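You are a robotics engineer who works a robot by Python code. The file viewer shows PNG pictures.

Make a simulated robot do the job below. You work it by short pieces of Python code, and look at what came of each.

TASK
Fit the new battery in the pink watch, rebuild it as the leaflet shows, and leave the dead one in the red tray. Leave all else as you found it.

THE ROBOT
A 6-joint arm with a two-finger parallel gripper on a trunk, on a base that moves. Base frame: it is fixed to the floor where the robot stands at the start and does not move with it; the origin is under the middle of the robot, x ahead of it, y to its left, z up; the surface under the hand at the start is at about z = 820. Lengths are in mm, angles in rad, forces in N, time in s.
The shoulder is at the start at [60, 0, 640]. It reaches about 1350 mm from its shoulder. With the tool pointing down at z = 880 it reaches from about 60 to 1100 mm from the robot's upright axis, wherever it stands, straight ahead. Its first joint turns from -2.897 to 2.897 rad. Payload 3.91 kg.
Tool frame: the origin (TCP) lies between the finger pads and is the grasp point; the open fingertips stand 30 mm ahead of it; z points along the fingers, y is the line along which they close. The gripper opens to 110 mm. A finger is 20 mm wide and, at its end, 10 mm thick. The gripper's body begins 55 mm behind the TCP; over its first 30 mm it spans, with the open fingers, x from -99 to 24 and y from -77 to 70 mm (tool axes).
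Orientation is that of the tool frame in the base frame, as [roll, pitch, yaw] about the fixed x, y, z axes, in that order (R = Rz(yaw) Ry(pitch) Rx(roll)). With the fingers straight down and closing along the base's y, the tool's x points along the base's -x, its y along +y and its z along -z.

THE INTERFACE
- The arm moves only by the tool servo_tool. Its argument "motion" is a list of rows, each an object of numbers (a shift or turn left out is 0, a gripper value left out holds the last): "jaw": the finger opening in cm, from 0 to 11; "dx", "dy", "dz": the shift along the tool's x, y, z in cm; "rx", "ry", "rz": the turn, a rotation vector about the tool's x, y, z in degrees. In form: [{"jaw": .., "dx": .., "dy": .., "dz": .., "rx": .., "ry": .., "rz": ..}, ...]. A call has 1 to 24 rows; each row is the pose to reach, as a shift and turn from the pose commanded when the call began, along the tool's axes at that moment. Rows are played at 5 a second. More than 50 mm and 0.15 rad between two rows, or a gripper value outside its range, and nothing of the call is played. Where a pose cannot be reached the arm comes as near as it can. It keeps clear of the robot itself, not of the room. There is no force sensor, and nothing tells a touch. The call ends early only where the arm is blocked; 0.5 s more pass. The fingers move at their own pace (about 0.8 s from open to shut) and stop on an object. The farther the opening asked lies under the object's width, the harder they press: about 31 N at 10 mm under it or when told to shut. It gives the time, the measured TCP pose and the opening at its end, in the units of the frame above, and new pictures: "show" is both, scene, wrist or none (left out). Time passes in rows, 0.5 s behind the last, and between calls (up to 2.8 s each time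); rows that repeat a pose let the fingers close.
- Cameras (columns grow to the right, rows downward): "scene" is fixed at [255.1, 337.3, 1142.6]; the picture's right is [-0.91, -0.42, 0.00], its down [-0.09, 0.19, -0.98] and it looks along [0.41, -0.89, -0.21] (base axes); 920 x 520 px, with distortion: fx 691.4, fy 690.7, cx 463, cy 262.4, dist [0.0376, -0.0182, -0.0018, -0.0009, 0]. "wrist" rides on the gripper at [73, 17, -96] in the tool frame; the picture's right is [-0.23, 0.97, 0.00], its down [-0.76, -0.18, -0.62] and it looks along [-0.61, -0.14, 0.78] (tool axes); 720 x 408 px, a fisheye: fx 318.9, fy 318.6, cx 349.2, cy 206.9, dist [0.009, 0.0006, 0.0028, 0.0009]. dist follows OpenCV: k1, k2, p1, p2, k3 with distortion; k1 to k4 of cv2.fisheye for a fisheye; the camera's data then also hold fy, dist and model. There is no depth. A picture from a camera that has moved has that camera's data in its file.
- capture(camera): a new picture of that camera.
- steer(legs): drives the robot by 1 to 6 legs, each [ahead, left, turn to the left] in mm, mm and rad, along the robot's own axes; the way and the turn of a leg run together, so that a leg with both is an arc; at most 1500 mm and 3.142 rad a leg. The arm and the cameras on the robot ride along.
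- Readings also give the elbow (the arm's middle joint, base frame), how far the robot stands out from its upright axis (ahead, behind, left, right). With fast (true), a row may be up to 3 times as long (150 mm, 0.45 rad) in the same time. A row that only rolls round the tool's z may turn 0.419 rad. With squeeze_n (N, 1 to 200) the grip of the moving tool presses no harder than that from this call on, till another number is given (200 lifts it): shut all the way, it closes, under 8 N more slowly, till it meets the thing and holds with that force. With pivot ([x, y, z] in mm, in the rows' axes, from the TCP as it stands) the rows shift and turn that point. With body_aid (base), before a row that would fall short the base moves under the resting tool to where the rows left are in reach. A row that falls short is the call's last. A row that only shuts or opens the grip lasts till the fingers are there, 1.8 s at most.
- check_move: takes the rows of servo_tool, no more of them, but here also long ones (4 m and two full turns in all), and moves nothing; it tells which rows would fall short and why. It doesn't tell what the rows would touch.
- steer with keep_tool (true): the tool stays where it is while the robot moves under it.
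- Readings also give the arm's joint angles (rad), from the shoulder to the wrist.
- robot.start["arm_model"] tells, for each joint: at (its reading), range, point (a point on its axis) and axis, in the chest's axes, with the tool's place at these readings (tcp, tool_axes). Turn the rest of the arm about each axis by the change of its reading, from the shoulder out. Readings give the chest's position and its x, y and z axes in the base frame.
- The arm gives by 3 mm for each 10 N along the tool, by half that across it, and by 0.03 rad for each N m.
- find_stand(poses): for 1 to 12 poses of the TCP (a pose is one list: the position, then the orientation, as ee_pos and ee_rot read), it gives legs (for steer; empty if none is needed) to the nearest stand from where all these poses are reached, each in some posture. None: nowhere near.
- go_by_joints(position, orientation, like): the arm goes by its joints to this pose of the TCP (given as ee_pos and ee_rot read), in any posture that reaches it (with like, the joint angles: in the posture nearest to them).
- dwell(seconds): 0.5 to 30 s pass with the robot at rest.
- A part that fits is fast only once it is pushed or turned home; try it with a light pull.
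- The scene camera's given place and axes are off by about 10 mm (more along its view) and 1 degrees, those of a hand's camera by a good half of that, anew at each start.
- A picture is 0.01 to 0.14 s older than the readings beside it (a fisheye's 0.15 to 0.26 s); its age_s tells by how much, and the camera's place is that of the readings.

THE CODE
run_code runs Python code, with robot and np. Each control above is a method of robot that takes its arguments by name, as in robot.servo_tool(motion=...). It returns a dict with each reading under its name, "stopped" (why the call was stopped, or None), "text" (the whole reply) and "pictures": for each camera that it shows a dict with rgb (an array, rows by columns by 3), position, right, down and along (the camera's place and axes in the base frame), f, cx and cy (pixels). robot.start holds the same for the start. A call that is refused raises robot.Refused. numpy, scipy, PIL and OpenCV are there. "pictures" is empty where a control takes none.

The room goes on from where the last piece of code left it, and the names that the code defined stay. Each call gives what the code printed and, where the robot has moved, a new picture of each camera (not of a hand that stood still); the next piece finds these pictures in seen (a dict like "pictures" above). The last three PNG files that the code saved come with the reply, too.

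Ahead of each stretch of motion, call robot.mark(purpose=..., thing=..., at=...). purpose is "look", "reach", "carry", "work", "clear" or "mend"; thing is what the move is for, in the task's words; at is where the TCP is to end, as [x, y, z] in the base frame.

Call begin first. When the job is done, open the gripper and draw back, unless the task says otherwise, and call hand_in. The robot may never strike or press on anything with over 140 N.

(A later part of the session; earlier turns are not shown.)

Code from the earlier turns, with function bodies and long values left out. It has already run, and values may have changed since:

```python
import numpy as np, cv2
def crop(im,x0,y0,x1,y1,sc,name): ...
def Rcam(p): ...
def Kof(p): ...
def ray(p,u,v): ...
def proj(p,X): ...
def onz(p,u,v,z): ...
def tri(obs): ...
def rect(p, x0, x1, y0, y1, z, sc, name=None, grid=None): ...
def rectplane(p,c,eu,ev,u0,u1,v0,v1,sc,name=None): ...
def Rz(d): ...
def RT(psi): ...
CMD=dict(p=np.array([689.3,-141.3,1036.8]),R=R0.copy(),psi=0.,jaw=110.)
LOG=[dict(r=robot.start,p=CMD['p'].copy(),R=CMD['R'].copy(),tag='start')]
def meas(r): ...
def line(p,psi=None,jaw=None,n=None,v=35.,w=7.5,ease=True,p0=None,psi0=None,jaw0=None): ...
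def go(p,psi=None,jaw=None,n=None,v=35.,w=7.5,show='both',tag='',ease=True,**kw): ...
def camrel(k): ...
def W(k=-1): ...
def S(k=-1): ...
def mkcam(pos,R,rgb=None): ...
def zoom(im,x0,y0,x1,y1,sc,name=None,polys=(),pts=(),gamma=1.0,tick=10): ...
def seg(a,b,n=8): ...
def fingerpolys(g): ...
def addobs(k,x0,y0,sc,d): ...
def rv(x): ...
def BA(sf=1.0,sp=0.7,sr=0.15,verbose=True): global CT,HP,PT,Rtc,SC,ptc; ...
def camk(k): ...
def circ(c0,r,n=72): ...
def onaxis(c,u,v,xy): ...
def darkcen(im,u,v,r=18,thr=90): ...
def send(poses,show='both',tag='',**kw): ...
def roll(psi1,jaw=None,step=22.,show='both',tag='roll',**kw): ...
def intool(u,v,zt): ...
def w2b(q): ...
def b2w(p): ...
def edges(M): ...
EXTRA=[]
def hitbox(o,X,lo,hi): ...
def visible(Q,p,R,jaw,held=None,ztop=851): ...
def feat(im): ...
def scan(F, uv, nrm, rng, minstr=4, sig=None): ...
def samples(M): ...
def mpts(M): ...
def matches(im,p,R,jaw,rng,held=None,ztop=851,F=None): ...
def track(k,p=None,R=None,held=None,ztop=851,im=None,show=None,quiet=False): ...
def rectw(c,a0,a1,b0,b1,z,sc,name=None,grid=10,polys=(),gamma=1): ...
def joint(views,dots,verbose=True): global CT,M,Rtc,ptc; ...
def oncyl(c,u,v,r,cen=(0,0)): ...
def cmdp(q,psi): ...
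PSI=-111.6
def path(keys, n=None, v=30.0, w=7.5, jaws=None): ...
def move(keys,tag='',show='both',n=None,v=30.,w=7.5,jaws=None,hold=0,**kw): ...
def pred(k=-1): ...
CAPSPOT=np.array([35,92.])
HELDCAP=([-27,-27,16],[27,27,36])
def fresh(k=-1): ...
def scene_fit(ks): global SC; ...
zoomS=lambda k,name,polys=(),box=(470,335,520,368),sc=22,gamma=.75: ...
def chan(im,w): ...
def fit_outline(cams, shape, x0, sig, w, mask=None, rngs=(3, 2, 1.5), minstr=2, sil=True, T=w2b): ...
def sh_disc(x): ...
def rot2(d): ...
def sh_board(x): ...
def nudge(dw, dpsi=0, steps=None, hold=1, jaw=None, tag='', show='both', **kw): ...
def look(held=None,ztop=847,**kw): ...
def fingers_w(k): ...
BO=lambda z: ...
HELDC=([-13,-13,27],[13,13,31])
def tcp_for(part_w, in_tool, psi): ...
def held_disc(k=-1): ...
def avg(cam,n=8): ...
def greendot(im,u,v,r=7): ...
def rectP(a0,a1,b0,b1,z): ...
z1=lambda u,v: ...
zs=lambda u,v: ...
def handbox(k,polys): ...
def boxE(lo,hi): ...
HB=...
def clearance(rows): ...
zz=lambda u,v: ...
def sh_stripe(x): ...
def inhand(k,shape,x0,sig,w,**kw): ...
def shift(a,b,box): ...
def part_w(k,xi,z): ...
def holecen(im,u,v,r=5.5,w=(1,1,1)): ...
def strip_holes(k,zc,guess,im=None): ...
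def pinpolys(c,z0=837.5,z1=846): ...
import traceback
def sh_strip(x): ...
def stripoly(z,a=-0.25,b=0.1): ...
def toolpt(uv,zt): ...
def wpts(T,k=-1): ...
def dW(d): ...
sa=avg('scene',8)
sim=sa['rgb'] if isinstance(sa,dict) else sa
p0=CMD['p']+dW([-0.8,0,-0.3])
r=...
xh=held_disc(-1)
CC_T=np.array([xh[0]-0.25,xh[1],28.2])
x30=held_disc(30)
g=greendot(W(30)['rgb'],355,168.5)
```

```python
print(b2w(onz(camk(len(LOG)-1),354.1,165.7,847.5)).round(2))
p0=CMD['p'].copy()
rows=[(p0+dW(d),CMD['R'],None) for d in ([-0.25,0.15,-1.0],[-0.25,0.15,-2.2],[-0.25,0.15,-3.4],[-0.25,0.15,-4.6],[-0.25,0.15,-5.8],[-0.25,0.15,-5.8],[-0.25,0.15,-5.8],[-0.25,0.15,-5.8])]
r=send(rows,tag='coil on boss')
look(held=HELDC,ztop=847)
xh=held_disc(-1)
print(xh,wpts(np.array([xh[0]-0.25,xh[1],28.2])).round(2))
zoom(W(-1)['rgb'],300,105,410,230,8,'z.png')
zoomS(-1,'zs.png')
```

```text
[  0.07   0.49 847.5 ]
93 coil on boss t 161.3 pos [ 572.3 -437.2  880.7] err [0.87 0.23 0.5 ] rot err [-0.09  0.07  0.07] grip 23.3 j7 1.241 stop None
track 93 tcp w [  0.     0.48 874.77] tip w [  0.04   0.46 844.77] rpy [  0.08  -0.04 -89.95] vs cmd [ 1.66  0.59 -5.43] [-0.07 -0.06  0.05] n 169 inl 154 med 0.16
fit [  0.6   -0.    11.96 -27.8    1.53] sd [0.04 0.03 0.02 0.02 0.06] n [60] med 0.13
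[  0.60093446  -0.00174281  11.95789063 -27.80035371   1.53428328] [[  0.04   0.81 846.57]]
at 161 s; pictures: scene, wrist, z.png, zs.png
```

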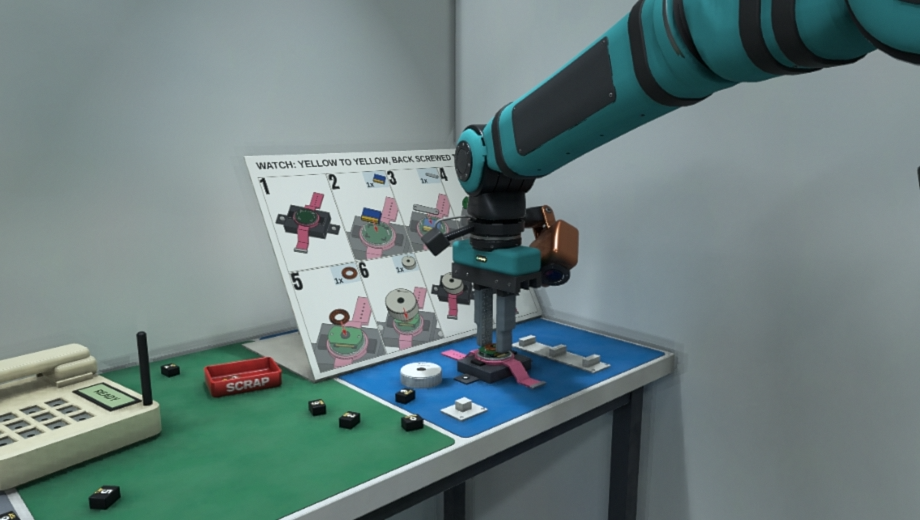

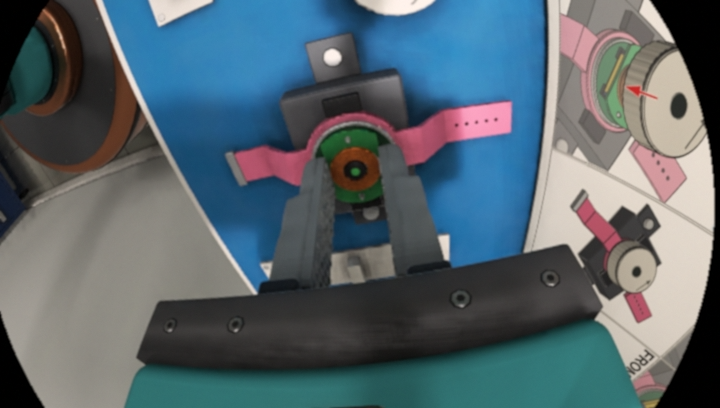

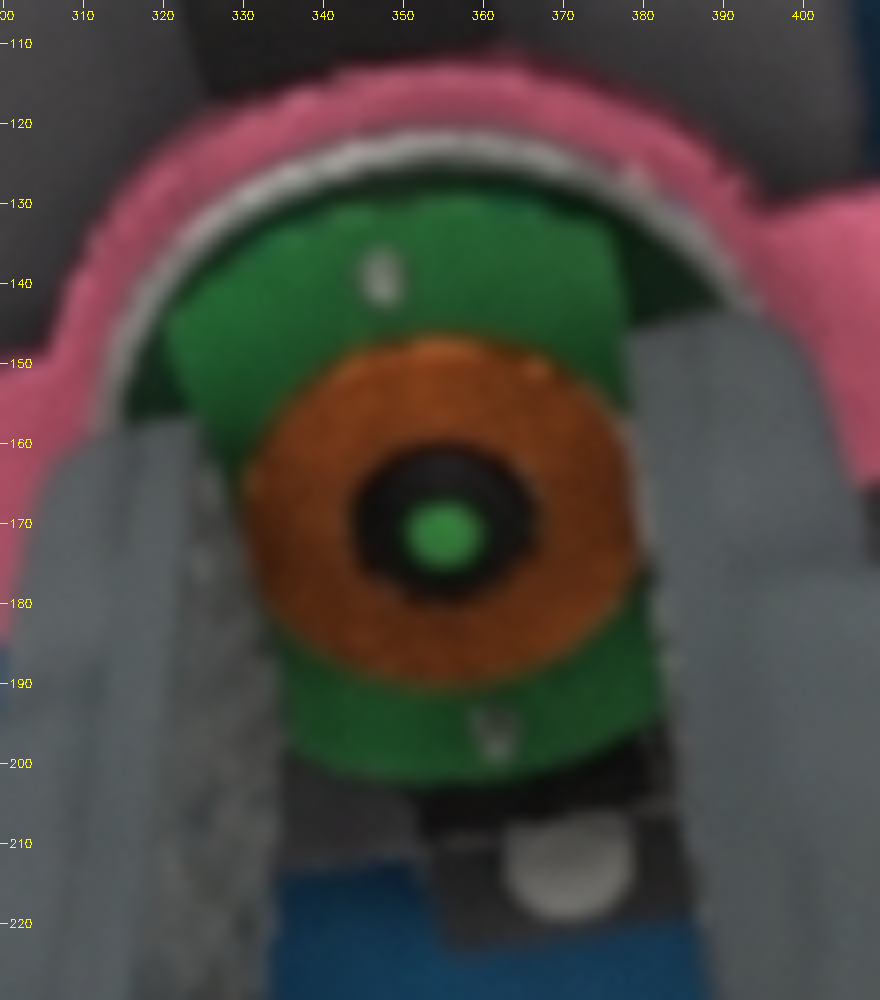

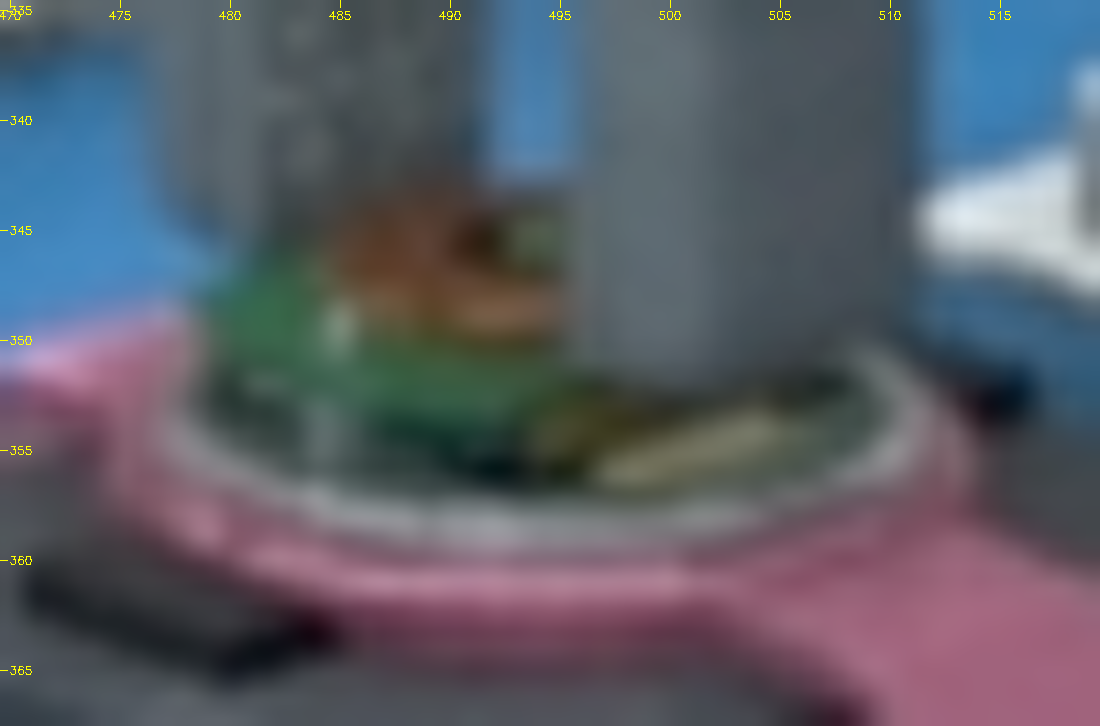

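```python
for k in range(0,28):
    r_=LOG[k]['r']
    s=b2w(HP[k][0]).round(2) if k in HP else None
    R_=LOG[k]['R']; ps=np.degrees(np.arctan2(-R_[1,0],-R_[0,0]))
    print(k,LOG[k]['tag'],'t',round(r_['time'],1),'tcp',s,'cmd',b2w(LOG[k]['p']).round(1),'psi',round(ps,1),'grip',r_['grip_width'],'j',np.round(r_['joint angles'][-1],2),r_['stopped'])
print(CAPSPOT)
for k in sorted(HP):
    try:
        c=camk(k)
        if c['rgb'] is None: continue
        uv=proj(c,w2b(np.array([37,92,830.])))
        uv=np.ravel(uv)
        if 20<uv[0]<700 and 15<uv[1]<270: print(k,LOG[k]['tag'],uv.round(0),end=' | ')
    except Exception as e: pass
```

```text
0 start t 0.0 tcp [   1.69  317.78 1032.91] cmd [  -0.7  318.  1036.8] psi -0.0 grip 109.9 j -0.22 None
1 in1 t 2.0 tcp [ -1.01 107.99 990.66] cmd [ -1.3 109.5 995. ] psi -50.0 grip 79.9 j 0.32 None
2 in2 t 5.0 tcp [ -3.66  22.18 946.71] cmd [ -3.5  22.6 950. ] psi -105.0 grip 79.9 j 1.16 None
3 in3 t 7.1 tcp [ -0.    -1.21 897.95] cmd [  0.8  -1.1 902. ] psi -160.0 grip 72.1 j 2.08 None
4 cap down t 8.2 tcp [ -1.61  -1.71 866.72] cmd [ -0.3  -1.  868. ] psi -160.0 grip 64.2 j 2.08 None
5 cap grip t 13.4 tcp [ -1.1   -1.57 863.55] cmd [ -0.1  -1.2 866. ] psi -160.0 grip 50.5 j 2.06 None
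6 turn1 t 16.4 tcp [  0.83  -1.25 864.35] cmd [ -0.1  -1.2 866.4] psi -70.0 grip 49.0 j 0.51 None
7 turn2 t 19.7 tcp [ -0.88  -1.03 864.43] cmd [ -0.1  -1.2 868.4] psi 30.0 grip 49.2 j -1.23 None
8 pull t 20.3 tcp [ -0.84  -1.07 864.42] cmd [  0.3  -0.9 871.4] psi 30.0 grip 49.2 j -1.23 None
9 turn3 t 23.4 tcp [  1.05  -0.78 865.38] cmd [  0.3  -0.9 870.9] psi 125.0 grip 49.2 j -2.89 None
10 open t 24.3 tcp None cmd [  0.3  -0.6 867.5] psi 125.0 grip 62.1 j -2.89 None
11 rewind t 25.4 tcp [ -2.02   0.2  863.95] cmd [ -3.2   0.8 870.3] psi 99.3 grip 62.1 j -2.44 stopped in row 3: the arm was blocked; the commanded pose is now the measured one
12 rewind t 30.8 tcp [ -1.21   1.1  864.78] cmd [ -1.7  -0.1 871.5] psi 160.0 grip 62.1 j 2.78 None
13 cap grip2 t 31.8 tcp None cmd [ -2.   -0.7 871.5] psi 160.0 grip 50.0 j 2.78 None
14 turn4 t 35.1 tcp [  0.37  -1.76 865.19] cmd [ -2.   -0.7 874. ] psi -95.0 grip 49.1 j 0.95 None
15 turn5 t 38.0 tcp [  1.3    0.49 865.42] cmd [ -2.   -0.7 874.5] psi -5.0 grip 49.1 j -0.62 None
16 turn6 t 41.1 tcp [ -0.88   1.08 865.65] cmd [ -2.   -0.7 875. ] psi 95.0 grip 49.1 j -2.37 None
17 turn7 t 42.5 tcp [ -1.28   0.82 865.67] cmd [ -2.   -0.7 875. ] psi 126.0 grip 49.1 j -2.91 None
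18 open t 43.9 tcp None cmd [ -2.   -0.7 872. ] psi 126.0 grip 62.2 j -2.91 None
19 rewind t 49.3 tcp [ -1.07   1.1  865.41] cmd [ -2.   -0.7 872. ] psi 170.0 grip 62.2 j 2.61 None
20 cap grip3 t 50.3 tcp None cmd [ -2.2  -1.2 872. ] psi 170.0 grip 49.7 j 2.61 None
21 turn8 t 52.8 tcp [ -0.22  -0.82 865.63] cmd [ -2.2  -1.2 875. ] psi -111.6 grip 49.6 j 1.24 None
22 turn9 t 55.3 tcp [ -1.17   0.11 868.37] cmd [ -2.2  -1.2 875.3] psi -35.0 grip 49.6 j -0.1 None
23 cap away t 59.2 tcp [ 36.31  90.31 851.36] cmd [ 34.1  88.8 855.8] psi -111.6 grip 49.6 j 1.37 None
24 cap down t 60.0 tcp [ 36.63  90.22 844.22] cmd [ 34.1  88.8 847.8] psi -111.6 grip 49.6 j 1.38 None
25 cap release t 60.6 tcp [ 36.    90.85 844.17] cmd [ 34.1  88.8 847.8] psi -111.6 grip 61.8 j 1.38 None
26 to coil t 62.3 tcp [  8.82  26.33 892.56] cmd [  7.1  20.8 899.8] psi -111.6 grip 40.0 j 1.27 None
27 over coil t 64.7 tcp [  1.35  -1.23 878.52] cmd [ -0.1  -3.  884.8] psi -83.6 grip 32.1 j 0.75 None
[35. 92.]
0 start [144.  93.] | 1 in1 [365. 130.] | 6 turn1 [524.  45.] | 9 turn3 [210. 227.] | 11 rewind [253. 262.] | 12 rewind [168. 135.] | 15 turn5 [498. 222.] | 16 turn6 [268. 265.] | 17 turn7 [204. 219.] | 19 rewind [169. 104.] | 22 turn9 [534. 153.] | 23 cap away [356. 176.] | 24 cap down [356. 184.] | 25 cap release [357. 185.] | 53 to new [537. 167.] | 54 new down [544. 175.] | 55 new grip [545. 176.] |
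at 161 s; pictures: none, as the robot has not moved
```

```python
obs=[]
for k in (25,53,54,55):
    c=camk(k); uv=np.ravel(proj(c,w2b(np.array([37,91.5,829.6]))))
    d=darkcen(c['rgb'],*uv,r=12); print(k,uv.round(1),np.round(d,2),b2w(onz(c,*d[:2],829.6)).round(2))
    obs.append((c,d[0],d[1]))
uv=np.ravel(proj(SC,w2b(np.array([37,91.5,829.6])))); d=darkcen(sim,*uv,r=6,thr=150); print('scene',uv,d)
try:
    print(tri(obs))
except Exception as e:
    traceback.print_exc()
zoom(W(25)['rgb'],270,100,440,260,6,'z25.png')
zoom(W(53)['rgb'],470,100,620,240,6,'z53.png')
zoom(W(22)['rgb'],270,100,440,260,6,'z22.png')
```

```text
25 [357.6 185.5] [357.24 185.32 372.28] [ 36.88  91.65 829.6 ]
53 [536.5 167.6] [535.24 167.67 202.31] [ 36.09  91.6  829.6 ]
54 [543.4 175.5] [542.08 175.63 211.2 ] [ 36.13  91.6  829.6 ]
55 [544.5 176.3] [543.02 176.24 210.48] [ 35.98  91.71 829.6 ]
scene [419.43245478 367.83431381] (np.float64(420.695591286307), np.float64(368.52525933609957), np.float64(24.576163161249205))
(array([ 640.5, -366.4,  828.5]), [array([0. , 0.2]), array([ 0. , -0.1]), array([-0.1, -0.1]), array([0.1, 0. ])])
at 161 s; pictures: z25.png, z53.png, z22.png
```

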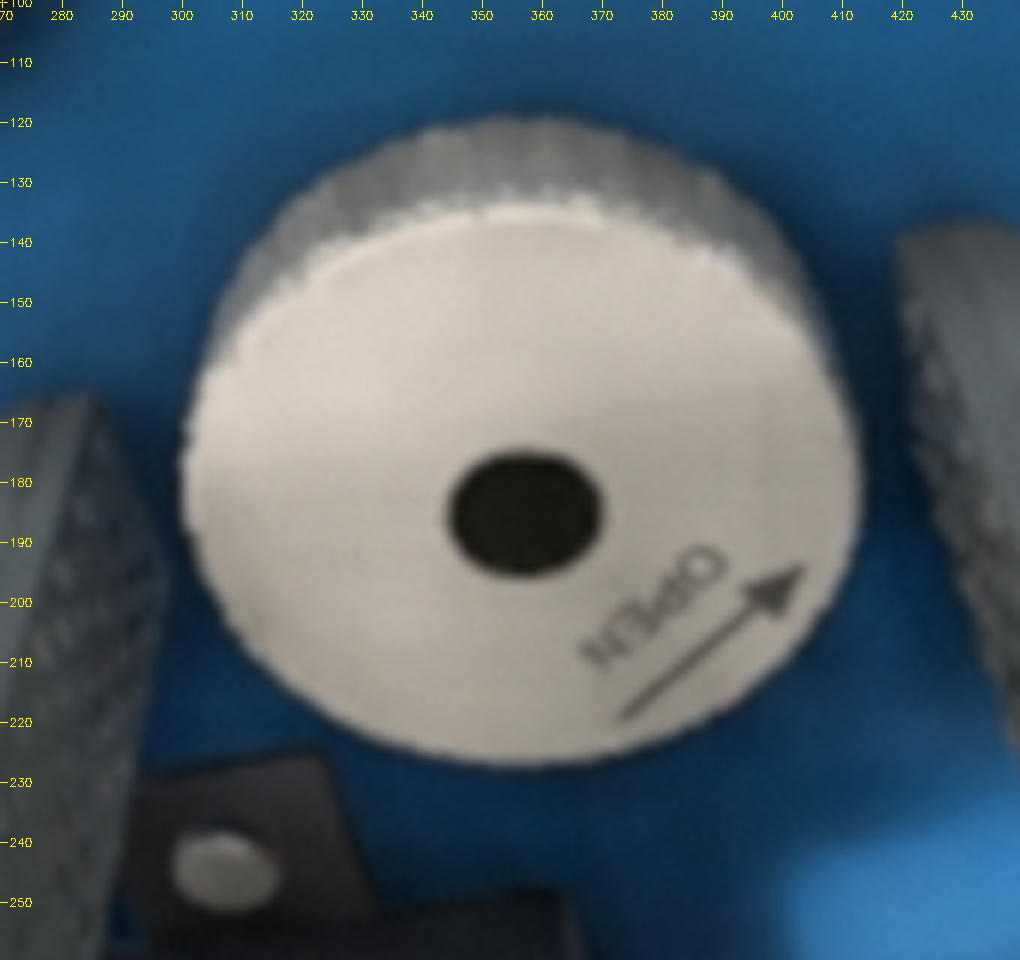

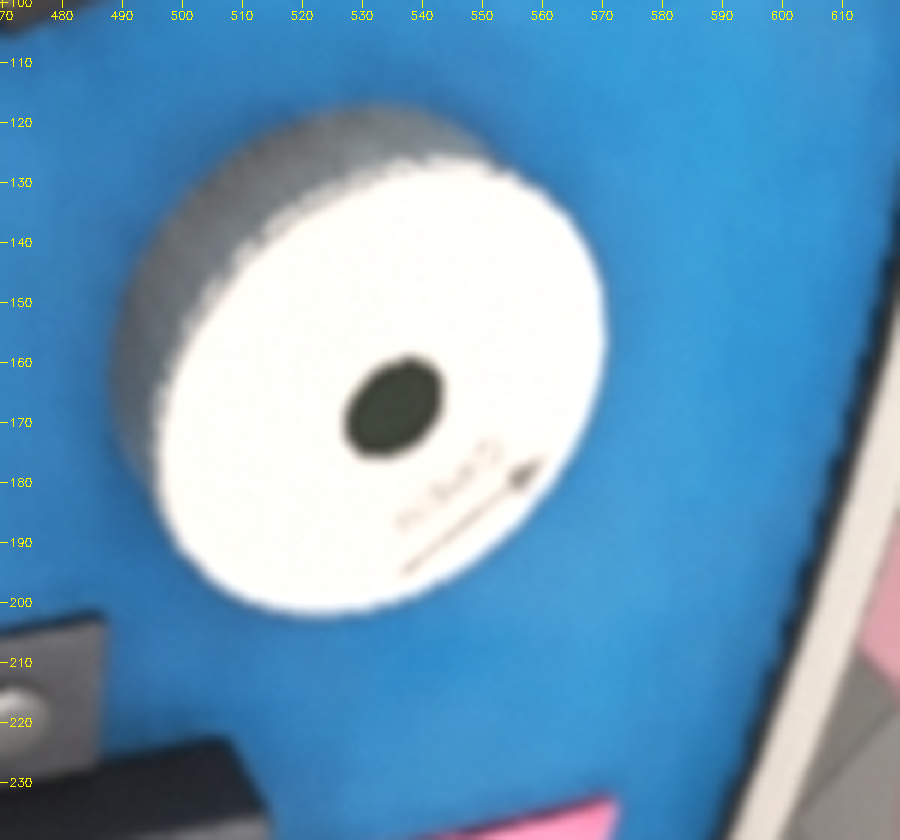

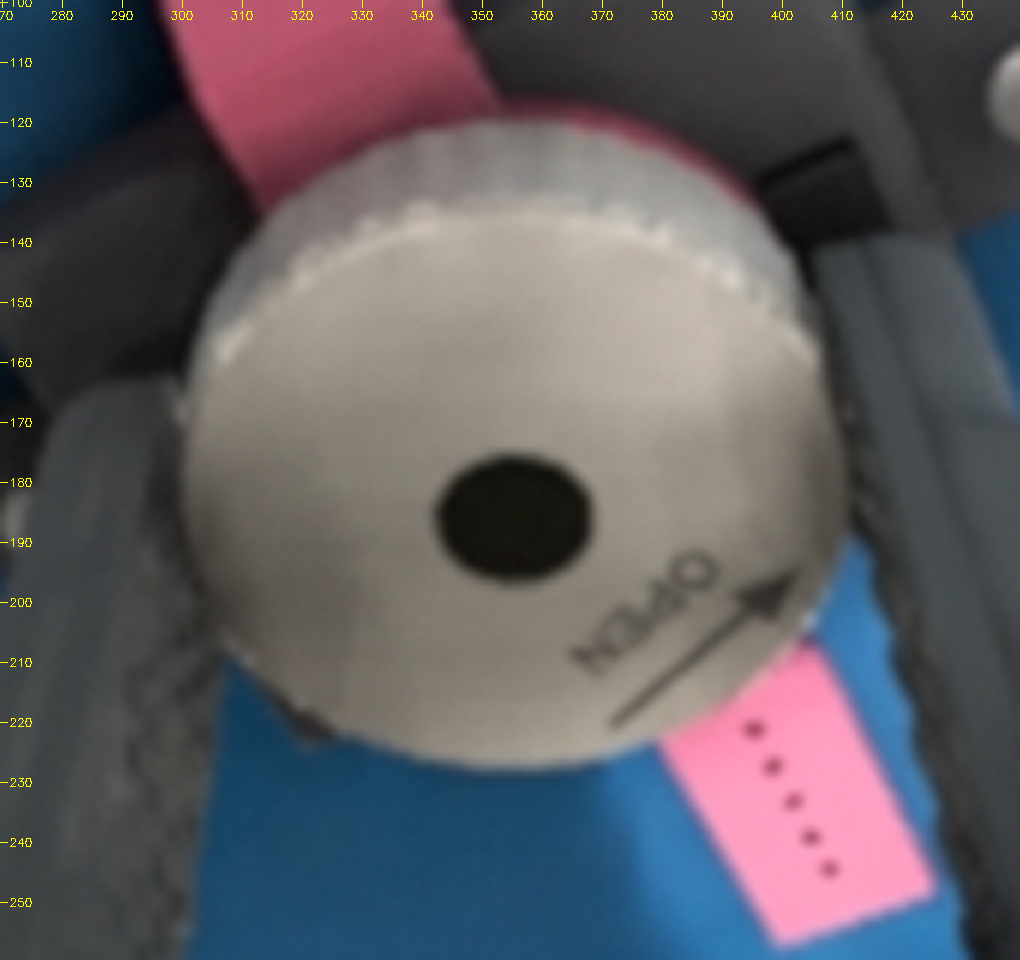

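```python
CAPW=b2w(np.array([640.5,-366.4,828.5])); print(CAPW)
print('keys',[b2w(onz(SC,u,v,816)).round(0) for u,v in ((405,400),(412,427),(349,424),(317,411))])
for ps in range(-200,130,15):
    q=np.array([36.8,91,846.7]); q2=np.array([0,0,867.])
    print(ps, clearance([(cmdp(q,ps),RT(ps),62)]), clearance([(cmdp(q2,ps),RT(ps),62)]))
print(HB)
for k in (5,6,7,9,12,14,15,16,17,19,21,22):
    p,R=HP[k][:2]
    d=darkcen(W(k)['rgb'],356,186)
    print(k,np.round(d[:2],1),'dot on z',b2w(onz(camk(k),*d[:2],849.85+(0 if k<6 else 0.7))).round(2),'cmd-act',(b2w(p)-b2w(LOG[k]['p'])).round(2),'meas-cmd',(b2w(np.array(LOG[k]['r']['ee_pos']))-b2w(LOG[k]['p'])).round(1))
```

```text
[ 36.74670729  90.78742471 828.5       ]
keys [array([ -3., 146., 816.]), array([-62., 184., 816.]), array([-12., 227., 816.]), array([ 38., 234., 816.])]
-200 [ 30.1 227.6] [ 72.1 325.7]
-185 [ 25.1 235.9] [ 67.1 333.5]
-170 [ 26.4 231.9] [ 68.4 324.4]
-155 [ 34.1 212. ] [ 76.1 306.8]
-140 [ 41.2 199.3] [ 79.7 296.4]
-125 [ 40.5 195.9] [ 79.  294.1]
-110 [ 41.7 189.7] [ 80.2 287.6]
-95 [ 40.6 190.9] [ 79.1 290.1]
-80 [ 42.  202.8] [ 80.5 301.9]
-65 [ 44.1 223.1] [ 84.1 321.5]
-50 [ 29.6 235.6] [ 71.6 333.3]
-35 [ 20.3 239.8] [ 62.3 336.9]
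-20 [ 15.  235.7] [ 57.  332.7]
-5 [  0.2 235.7] [ 42.2 333.3]
10 [  0.1 235.1] [ 34.7 330.1]
25 [  1.1 217.4] [ 34.8 310.1]
40 [  0.7 201.5] [ 42.7 296.7]
55 [ 15.8 194.6] [ 57.8 291.6]
70 [ 35.1 184.3] [ 77.1 276.5]
85 [ 41.2 168.5] [ 79.7 264.5]
100 [ 42.3 167.2] [ 80.7 265.2]
115 [ 45.7 180.7] [ 84.1 278.5]
[([-24, -56, -112], [24, 56, -50]), ([-102, -82, -137], [-24, -5, -55]), ([55, -5, -125], [100, 38, -82]), ([-58, -58, -300], [58, 58, -185]), ([-45, -45, -185], [45, 45, -110]), ([-10, -34, -50], [10, 34, 30])]
5 [354.2 185.1] dot on z [  0.06  -0.11 849.85] cmd-act [-1.04 -0.34 -2.45] meas-cmd [-1.5  0.3  3.4]
6 [355.1 184.9] dot on z [ -0.2    0.19 850.55] cmd-act [ 0.89 -0.02 -2.05] meas-cmd [-0.6  0.5  3.2]
7 [356.3 189.7] dot on z [ -0.3   -0.22 850.55] cmd-act [-0.82  0.19 -3.97] meas-cmd [-2.1  0.7  1.9]
9 [356.2 188.7] dot on z [  0.26  -0.19 850.55] cmd-act [ 0.72  0.08 -5.52] meas-cmd [-0.9  0.9 -0.7]
12 [357.8 184.9] dot on z [  0.14  -0.07 850.55] cmd-act [ 0.47  1.24 -6.72] meas-cmd [ 0.6  1.3 -0.7]
14 [354.9 184. ] dot on z [ -0.1   -0.18 850.55] cmd-act [ 2.35 -1.02 -8.81] meas-cmd [ 1.8 -1.  -2.9]
15 [355. 184.] dot on z [ -0.07   0.03 850.55] cmd-act [ 3.28  1.23 -9.08] meas-cmd [ 1.4  1.  -3.2]
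16 [354.9 184.2] dot on z [ -0.16   0.08 850.55] cmd-act [ 1.1   1.82 -9.35] meas-cmd [ 0.6  0.8 -2.7]
17 [354.8 183.9] dot on z [  0.02   0.18 850.55] cmd-act [ 0.69  1.56 -9.33] meas-cmd [ 0.2  1.6 -3.1]
19 [358.1 186.1] dot on z [ -0.63  -0.02 850.55] cmd-act [ 0.9   1.84 -6.59] meas-cmd [ 1.2  2.1 -0.1]
21 [355.7 186.1] dot on z [ -0.16  -0.58 850.55] cmd-act [ 1.96  0.43 -9.37] meas-cmd [ 1.7  1.4 -4. ]
22 [355.1 186.2] dot on z [  0.25  -0.86 850.55] cmd-act [ 1.01  1.35 -6.93] meas-cmd [0.5 1.6 0. ]
at 161 s; pictures: none, as the robot has not moved
```

```python
robot.mark(purpose="clear",thing="the coil",at=[float(x) for x in w2b(np.array([0,0.3,876.5]))])
p0=CMD['p'].copy()
r=send([(p0+dW([0,-0.2,1.4]),CMD['R'],None),(p0+dW([0,-0.2,1.8]),CMD['R'],32),(p0+dW([0,-0.2,2.2]),CMD['R'],32),(p0+dW([0,-0.2,2.6]),CMD['R'],32)],tag='coil release2',show='wrist')
print(r['grip_width'])
K_CR2=len(LOG)-1
PSG=-95.0
robot.mark(purpose="reach",thing="the back",at=[float(x) for x in w2b(np.array([36.8,90.9,846.8]))])
r=move([([0,0.3,887],PSI),([8,22,890],PSI+4),([34,84,882],PSG),([36.8,90.9,868],PSG),([36.8,90.9,846.8],PSG)],v=[10,30,30,16,8],tag='to back',jaws=[(0.15,62)],hold=3)
look(held=None,ztop=847)
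k=len(LOG)-1
d=darkcen(W(-1)['rgb'],356,182); print(d,b2w(onz(camk(k),*d[:2],829.3)).round(2),b2w(onz(camk(k),*d[:2],828.5)).round(2))
zoom(W(K_CR2)['rgb'],300,105,410,230,8,'z.png')
sa=avg('scene',8); sim=sa['rgb'] if isinstance(sa,dict) else sa
zoom(sim,470,335,520,368,22,'zs2.png',gamma=0.75)
zoomS(26,'zs26.png')
```

```text
94 coil release2 t 162.4 pos [ 572.9 -437.3  882.1] err [ 1.55  0.32 -0.7 ] rot err [0.01 0.03 0.07] grip 32.3 j7 1.241 stop None
32.3
95 to back t 164.7 pos [ 639.8 -364.5  853. ] err [ 0.55  2.08 -0.5 ] rot err [-0.13 -0.2   0.26] grip 62.7 j7 1.093 stop None
track 95 tcp w [ 36.71  92.93 846.34] tip w [ 36.68  92.96 816.34] rpy [ -0.04   0.07 -73.33] vs cmd [ 2.    2.18 -7.16] [0.08 0.03 0.07] n 91 inl 87 med 0.08
(np.float64(354.06181274936034), np.float64(185.35330184459593), np.float64(415.8705357142857)) [ 36.05  92.14 829.3 ] [ 36.11  91.59 828.5 ]
at 165 s; pictures: scene, wrist, z.png, zs2.png, zs26.png
```

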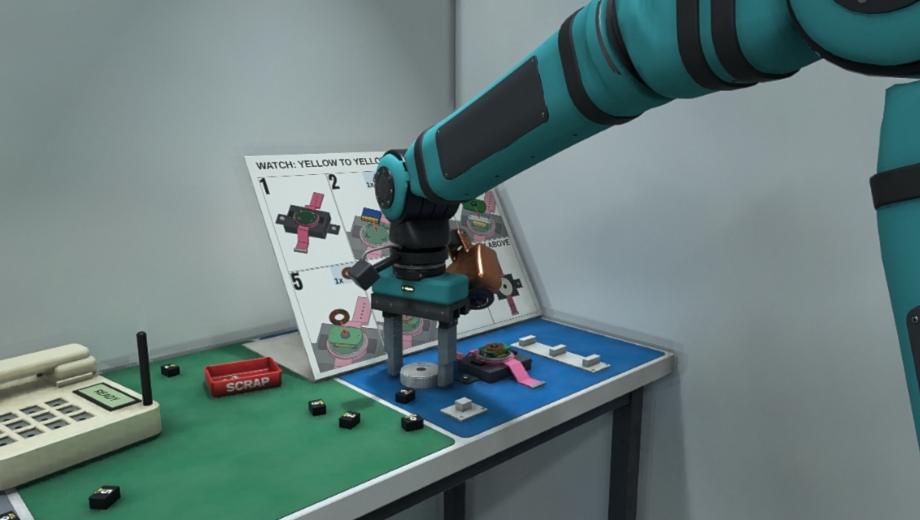

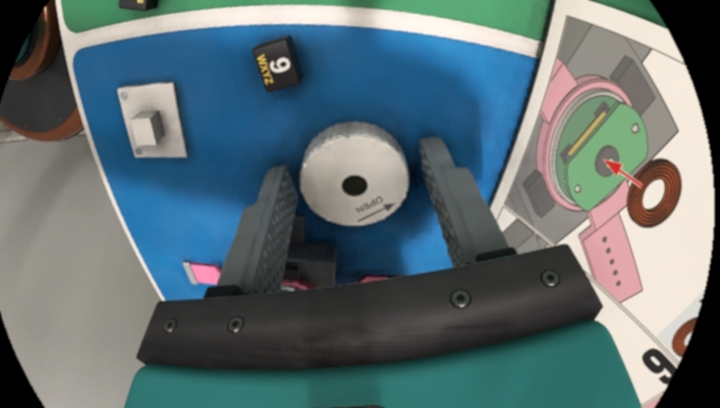

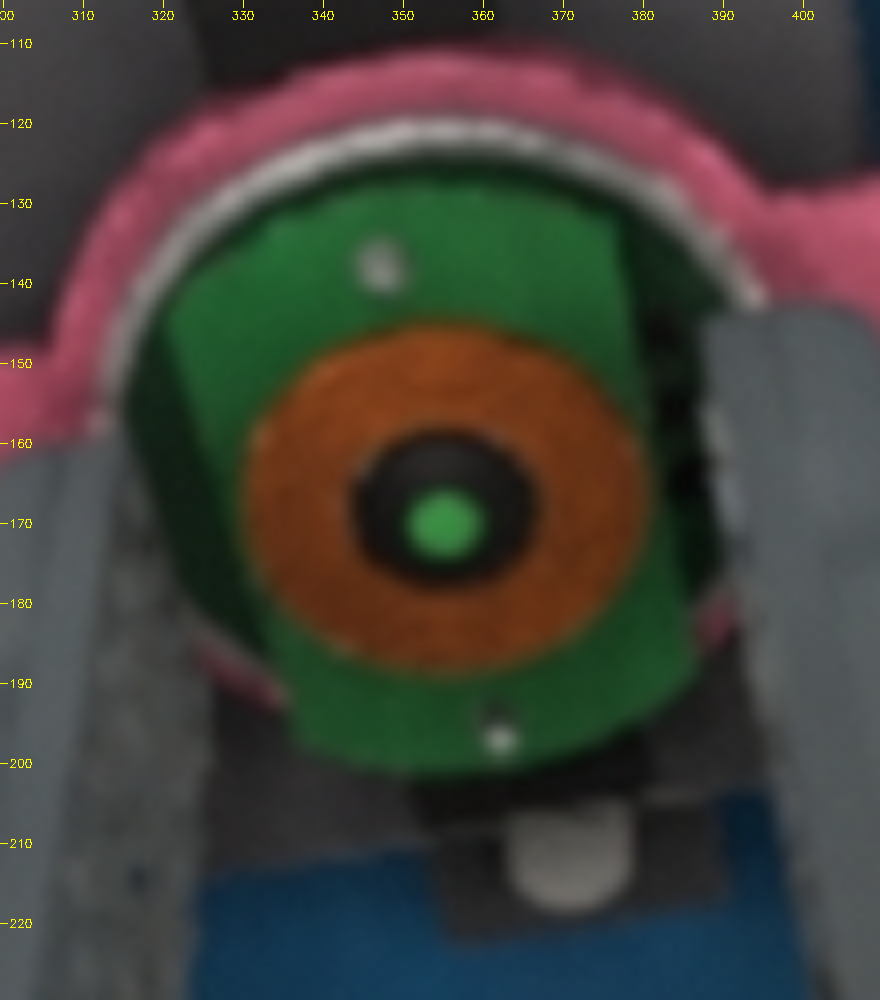

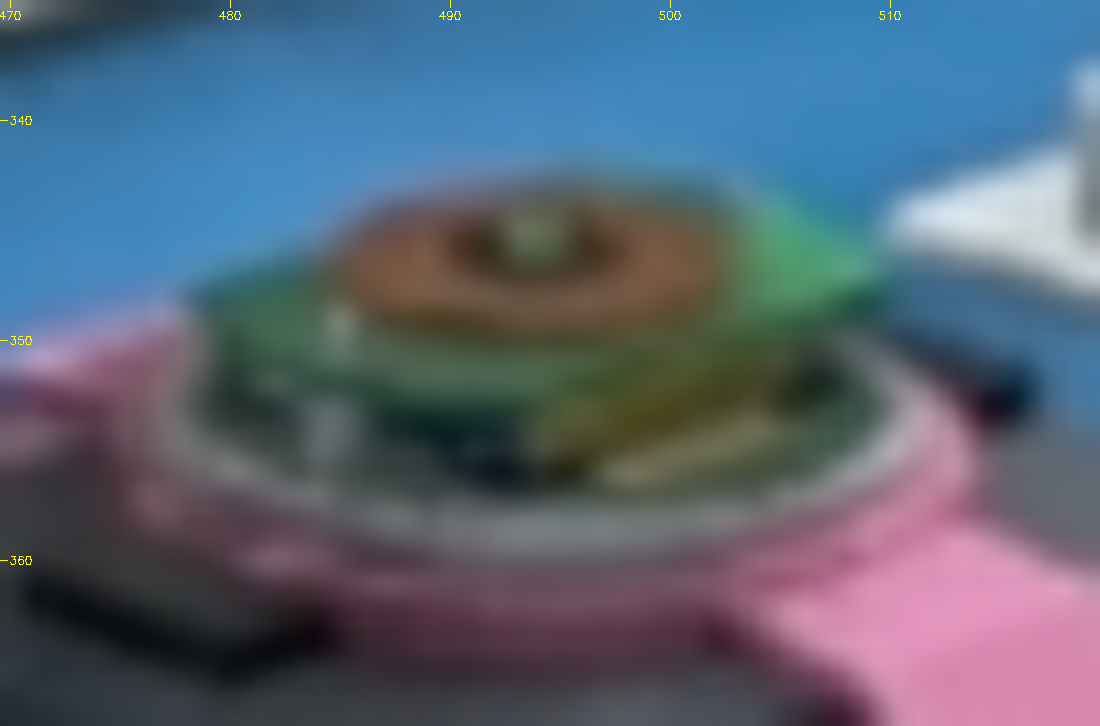

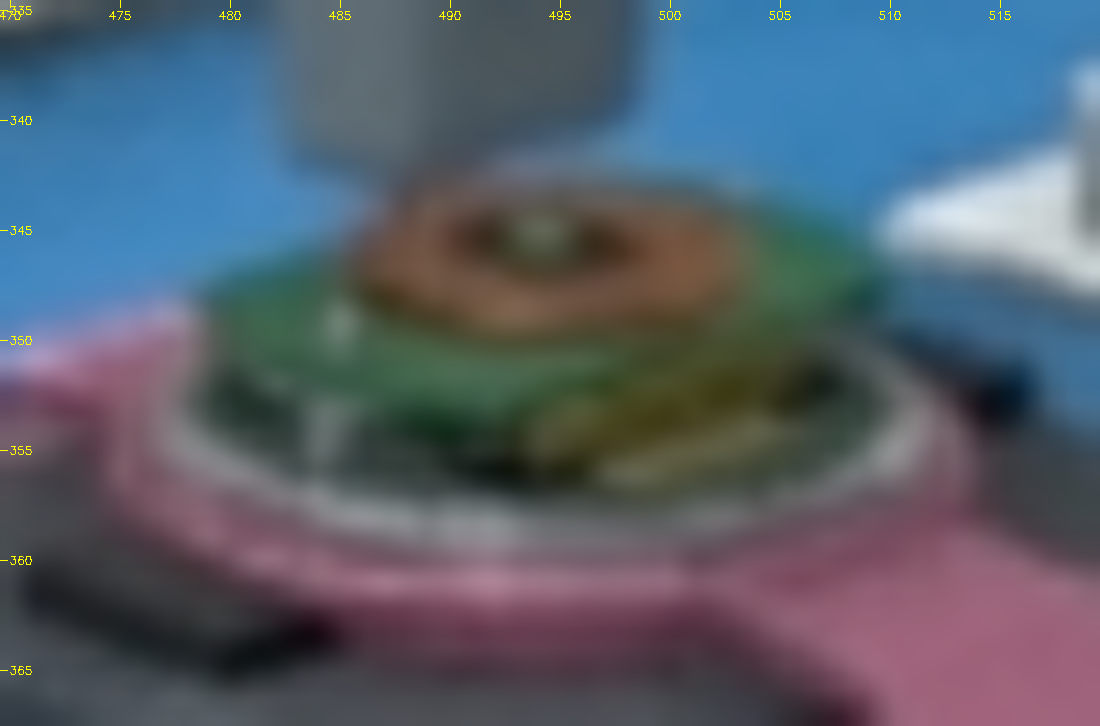

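```python
t=toolpt(d[:2],17.1); print('dot in tool',t.round(2))
dxy=CMD['R']@np.array([t[0],t[1],0])
p0=CMD['p']+dxy+np.array([0,0,0.5])
r=send([(p0,CMD['R'],None),(p0,CMD['R'],0),(p0,CMD['R'],0),(p0,CMD['R'],0)],tag='back grip',squeeze_n=200)
look(held=HELDCAP,ztop=847)
d=darkcen(W(-1)['rgb'],355,183); print(d, toolpt(d[:2],17.4).round(2))
K_KG=len(LOG)-1
zoom(W(-1)['rgb'],270,100,440,260,6,'z.png')
```

```text
dot in tool [-0.63 -0.85 17.1 ]
96 back grip t 165.8 pos [ 638.  -365.3  853.8] err [-0.35  1.83 -0.2 ] rot err [-0.01 -0.15  0.31] grip 49.6 j7 1.091 stop None
track 96 tcp w [ 36.35  91.63 847.63] tip w [ 36.41  91.66 817.63] rpy [  0.14   0.03 -73.31] vs cmd [ 2.09  1.66 -6.37] [ 0.02 -0.14  0.09] n 100 inl 94 med 0.07
(np.float64(355.94486628028886), np.float64(183.8114989964634), np.float64(422.2418154761905)) [-0.19  0.12 17.4 ]
at 166 s; pictures: scene, wrist, z.png
```

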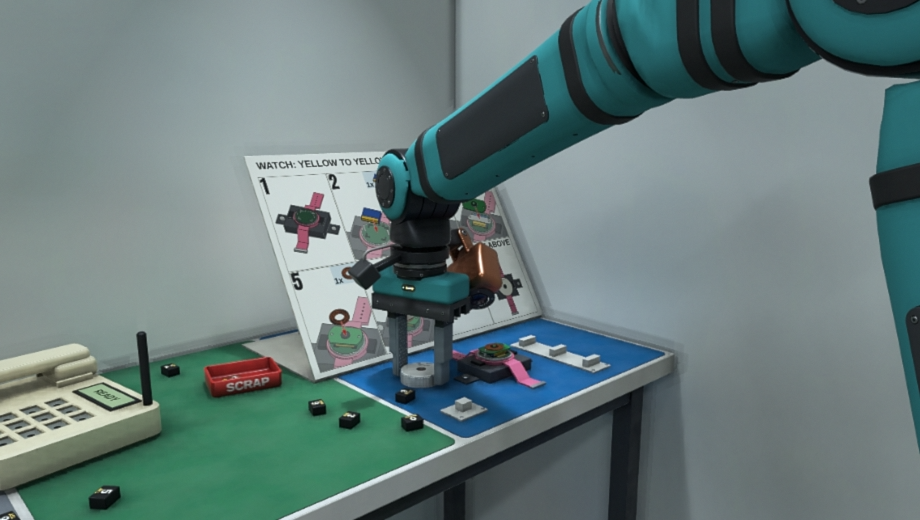

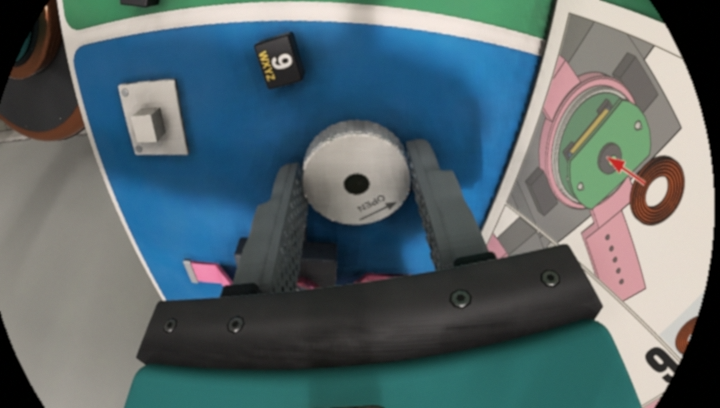

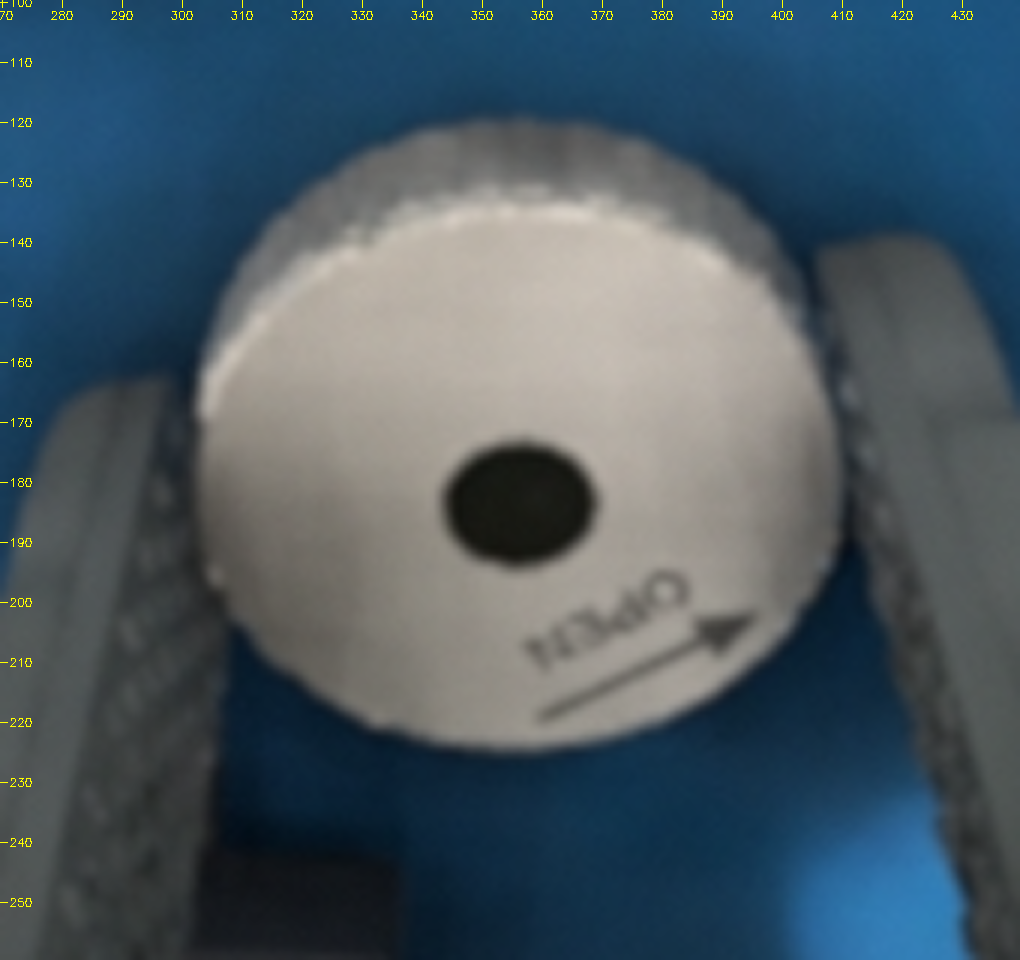

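```python
PS0=-10.0
keys=[([36.4,91.4,866],PSG+5),([33,80,888],PSG+20),([6,14,894],PS0-18),([0.3,0.1,889],PS0-3),([0.3,0.1,880.6],PS0)]
print([tuple(clearance([(cmdp(np.array(q,float),ps),RT(ps),50)])) for q,ps in keys])
mid=[(np.array(keys[1][0])*(1-t)+np.array(keys[2][0])*t,keys[1][1]*(1-t)+keys[2][1]*t) for t in (0.25,0.5,0.75)]
print([tuple(clearance([(cmdp(q,ps),RT(ps),50)])) for q,ps in mid])
robot.mark(purpose="carry",thing="the back",at=[float(x) for x in w2b(np.array([0,0,869.5]))])
HELDCAP=([-27,-27,17],[27,27,36])
r=move(keys,v=[14,25,30,12,6],w=7.8,tag='back over',hold=3)
look(held=HELDCAP,ztop=847)
d=darkcen(W(-1)['rgb'],355,183); CT_T=toolpt(d[:2],18.1); print(d, CT_T.round(2), wpts(CT_T).round(2), wpts(CT_T+np.array([0,0,16])).round(2))
zoom(W(-1)['rgb'],270,80,440,260,6,'z.png')
zoomS(-1,'zs.png',box=(465,320,525,368),sc=18)
```

```text
[(np.float64(44.1), np.float64(195.1)), (np.float64(59.2), np.float64(225.3)), (np.float64(67.7), np.float64(320.2)), (np.float64(59.6), np.float64(332.6)), (np.float64(52.7), np.float64(332.5))]
[(np.float64(68.7), np.float64(259.5)), (np.float64(67.3), np.float64(283.0)), (np.float64(65.7), np.float64(304.4))]
97 back over t 169.3 pos [ 572.2 -435.6  885.9] err [ 1.02  1.86 -1.4 ] rot err [-0.02  0.06 -0.  ] grip 49.6 j7 -0.531 stop None
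track 97 tcp w [ -0.18   1.02 880.73] tip w [ -0.23   0.98 850.73] rpy [-0.05  0.12 11.53] vs cmd [ 1.95  1.19 -6.57] [-0.03  0.12 -0.07] n 313 inl 305 med 0.12
(np.float64(356.01005434782604), np.float64(183.4118695652174), np.float64(425.9259259259259)) [-0.46  0.1  18.1 ] [[  0.22   1.19 862.63]] [[  0.19   1.17 846.63]]
at 169 s; pictures: scene, wrist, z.png, zs.png
```

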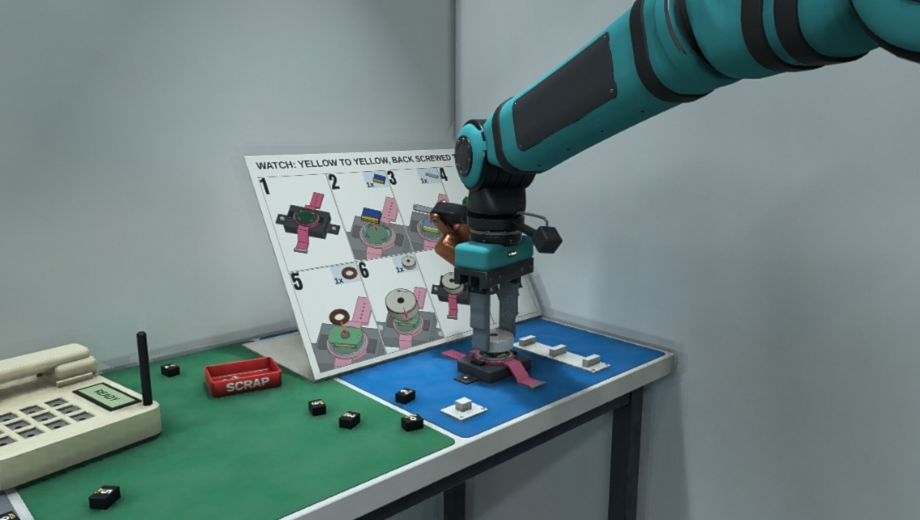

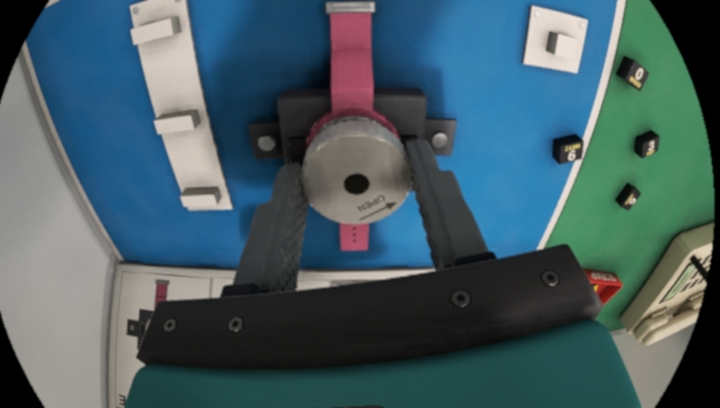

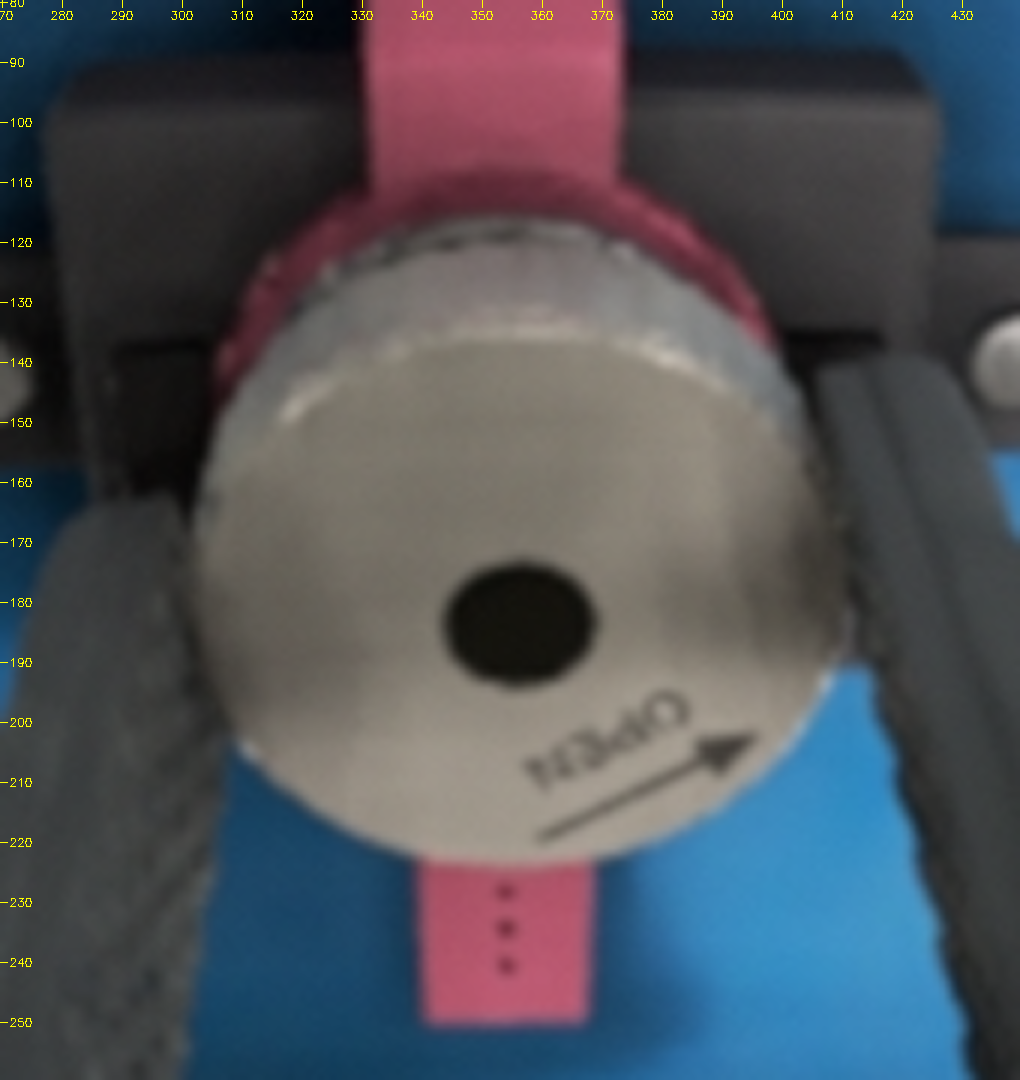

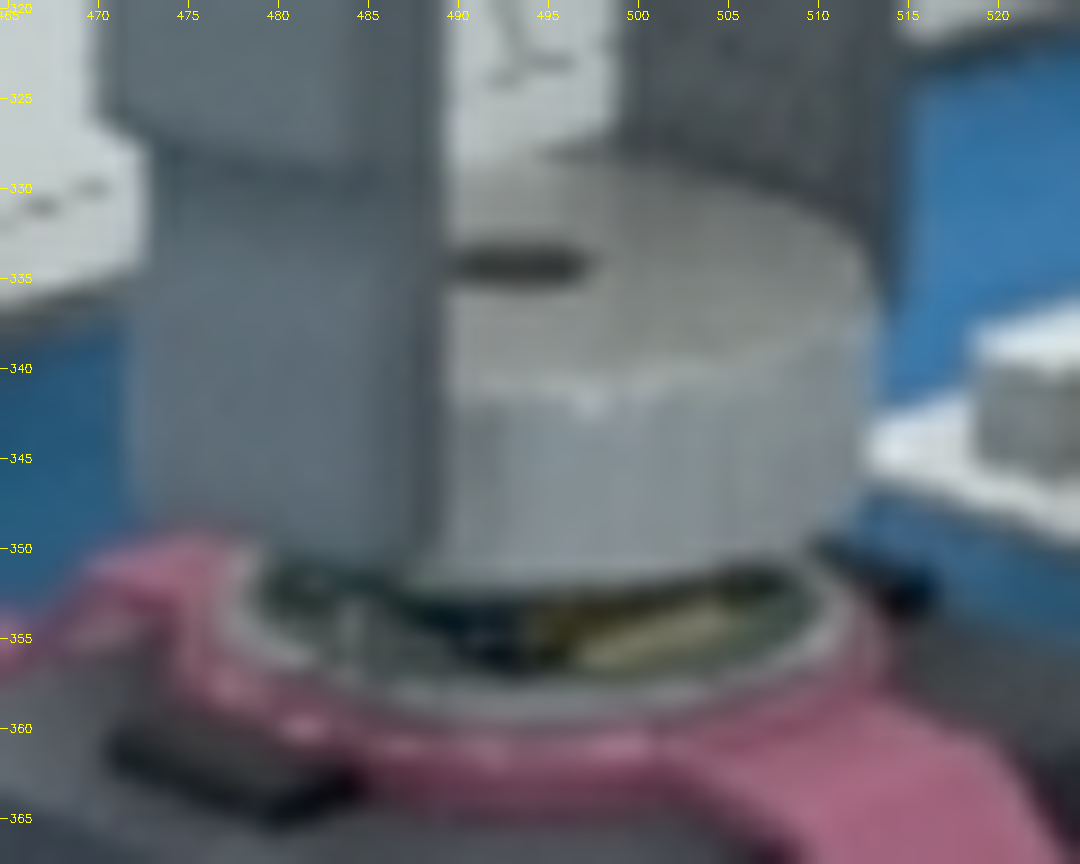

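```python
p0=CMD['p'].copy()
sh_=[-0.25,-1.2]
rows=[(p0+dW(sh_+[z]),CMD['R'],None) for z in (-0.8,-2.5,-5,-7.5,-9.5,-11,-12.4,-12.4,-12.4,-12.4)]
r=send(rows,tag='back down')
look(held=HELDCAP,ztop=847)
d=darkcen(W(-1)['rgb'],355,183); CT_T=toolpt(d[:2],18.1); print(d, CT_T.round(2), wpts(CT_T).round(2), wpts(CT_T+np.array([0,0,16])).round(2))
zoom(W(-1)['rgb'],270,80,440,260,6,'z.png')
zoomS(-1,'zs.png',box=(465,320,525,368),sc=18)
zoomS(15,'zs15.png',box=(465,320,525,368),sc=18)
```

```text
98 back down t 171.4 pos [ 571.3 -436.9  876.2] err [0.79 1.59 1.3 ] rot err [ 0.06  0.16 -0.12] grip 49.6 j7 -0.534 stop None
track 98 tcp w [ -0.83  -0.21 870.37] tip w [ -0.9   -0.17 840.37] rpy [ 0.1   0.12 11.5 ] vs cmd [ 1.56  1.31 -4.53] [ 0.12  0.1  -0.1 ] n 320 inl 312 med 0.11
(np.float64(355.8094030693425), np.float64(182.53951650156543), np.float64(432.9555555555556)) [ 0.03  0.11 18.1 ] [[ -0.93  -0.08 852.27]] [[ -0.97  -0.06 836.27]]
at 171 s; pictures: scene, wrist, z.png, zs.png, zs15.png
```

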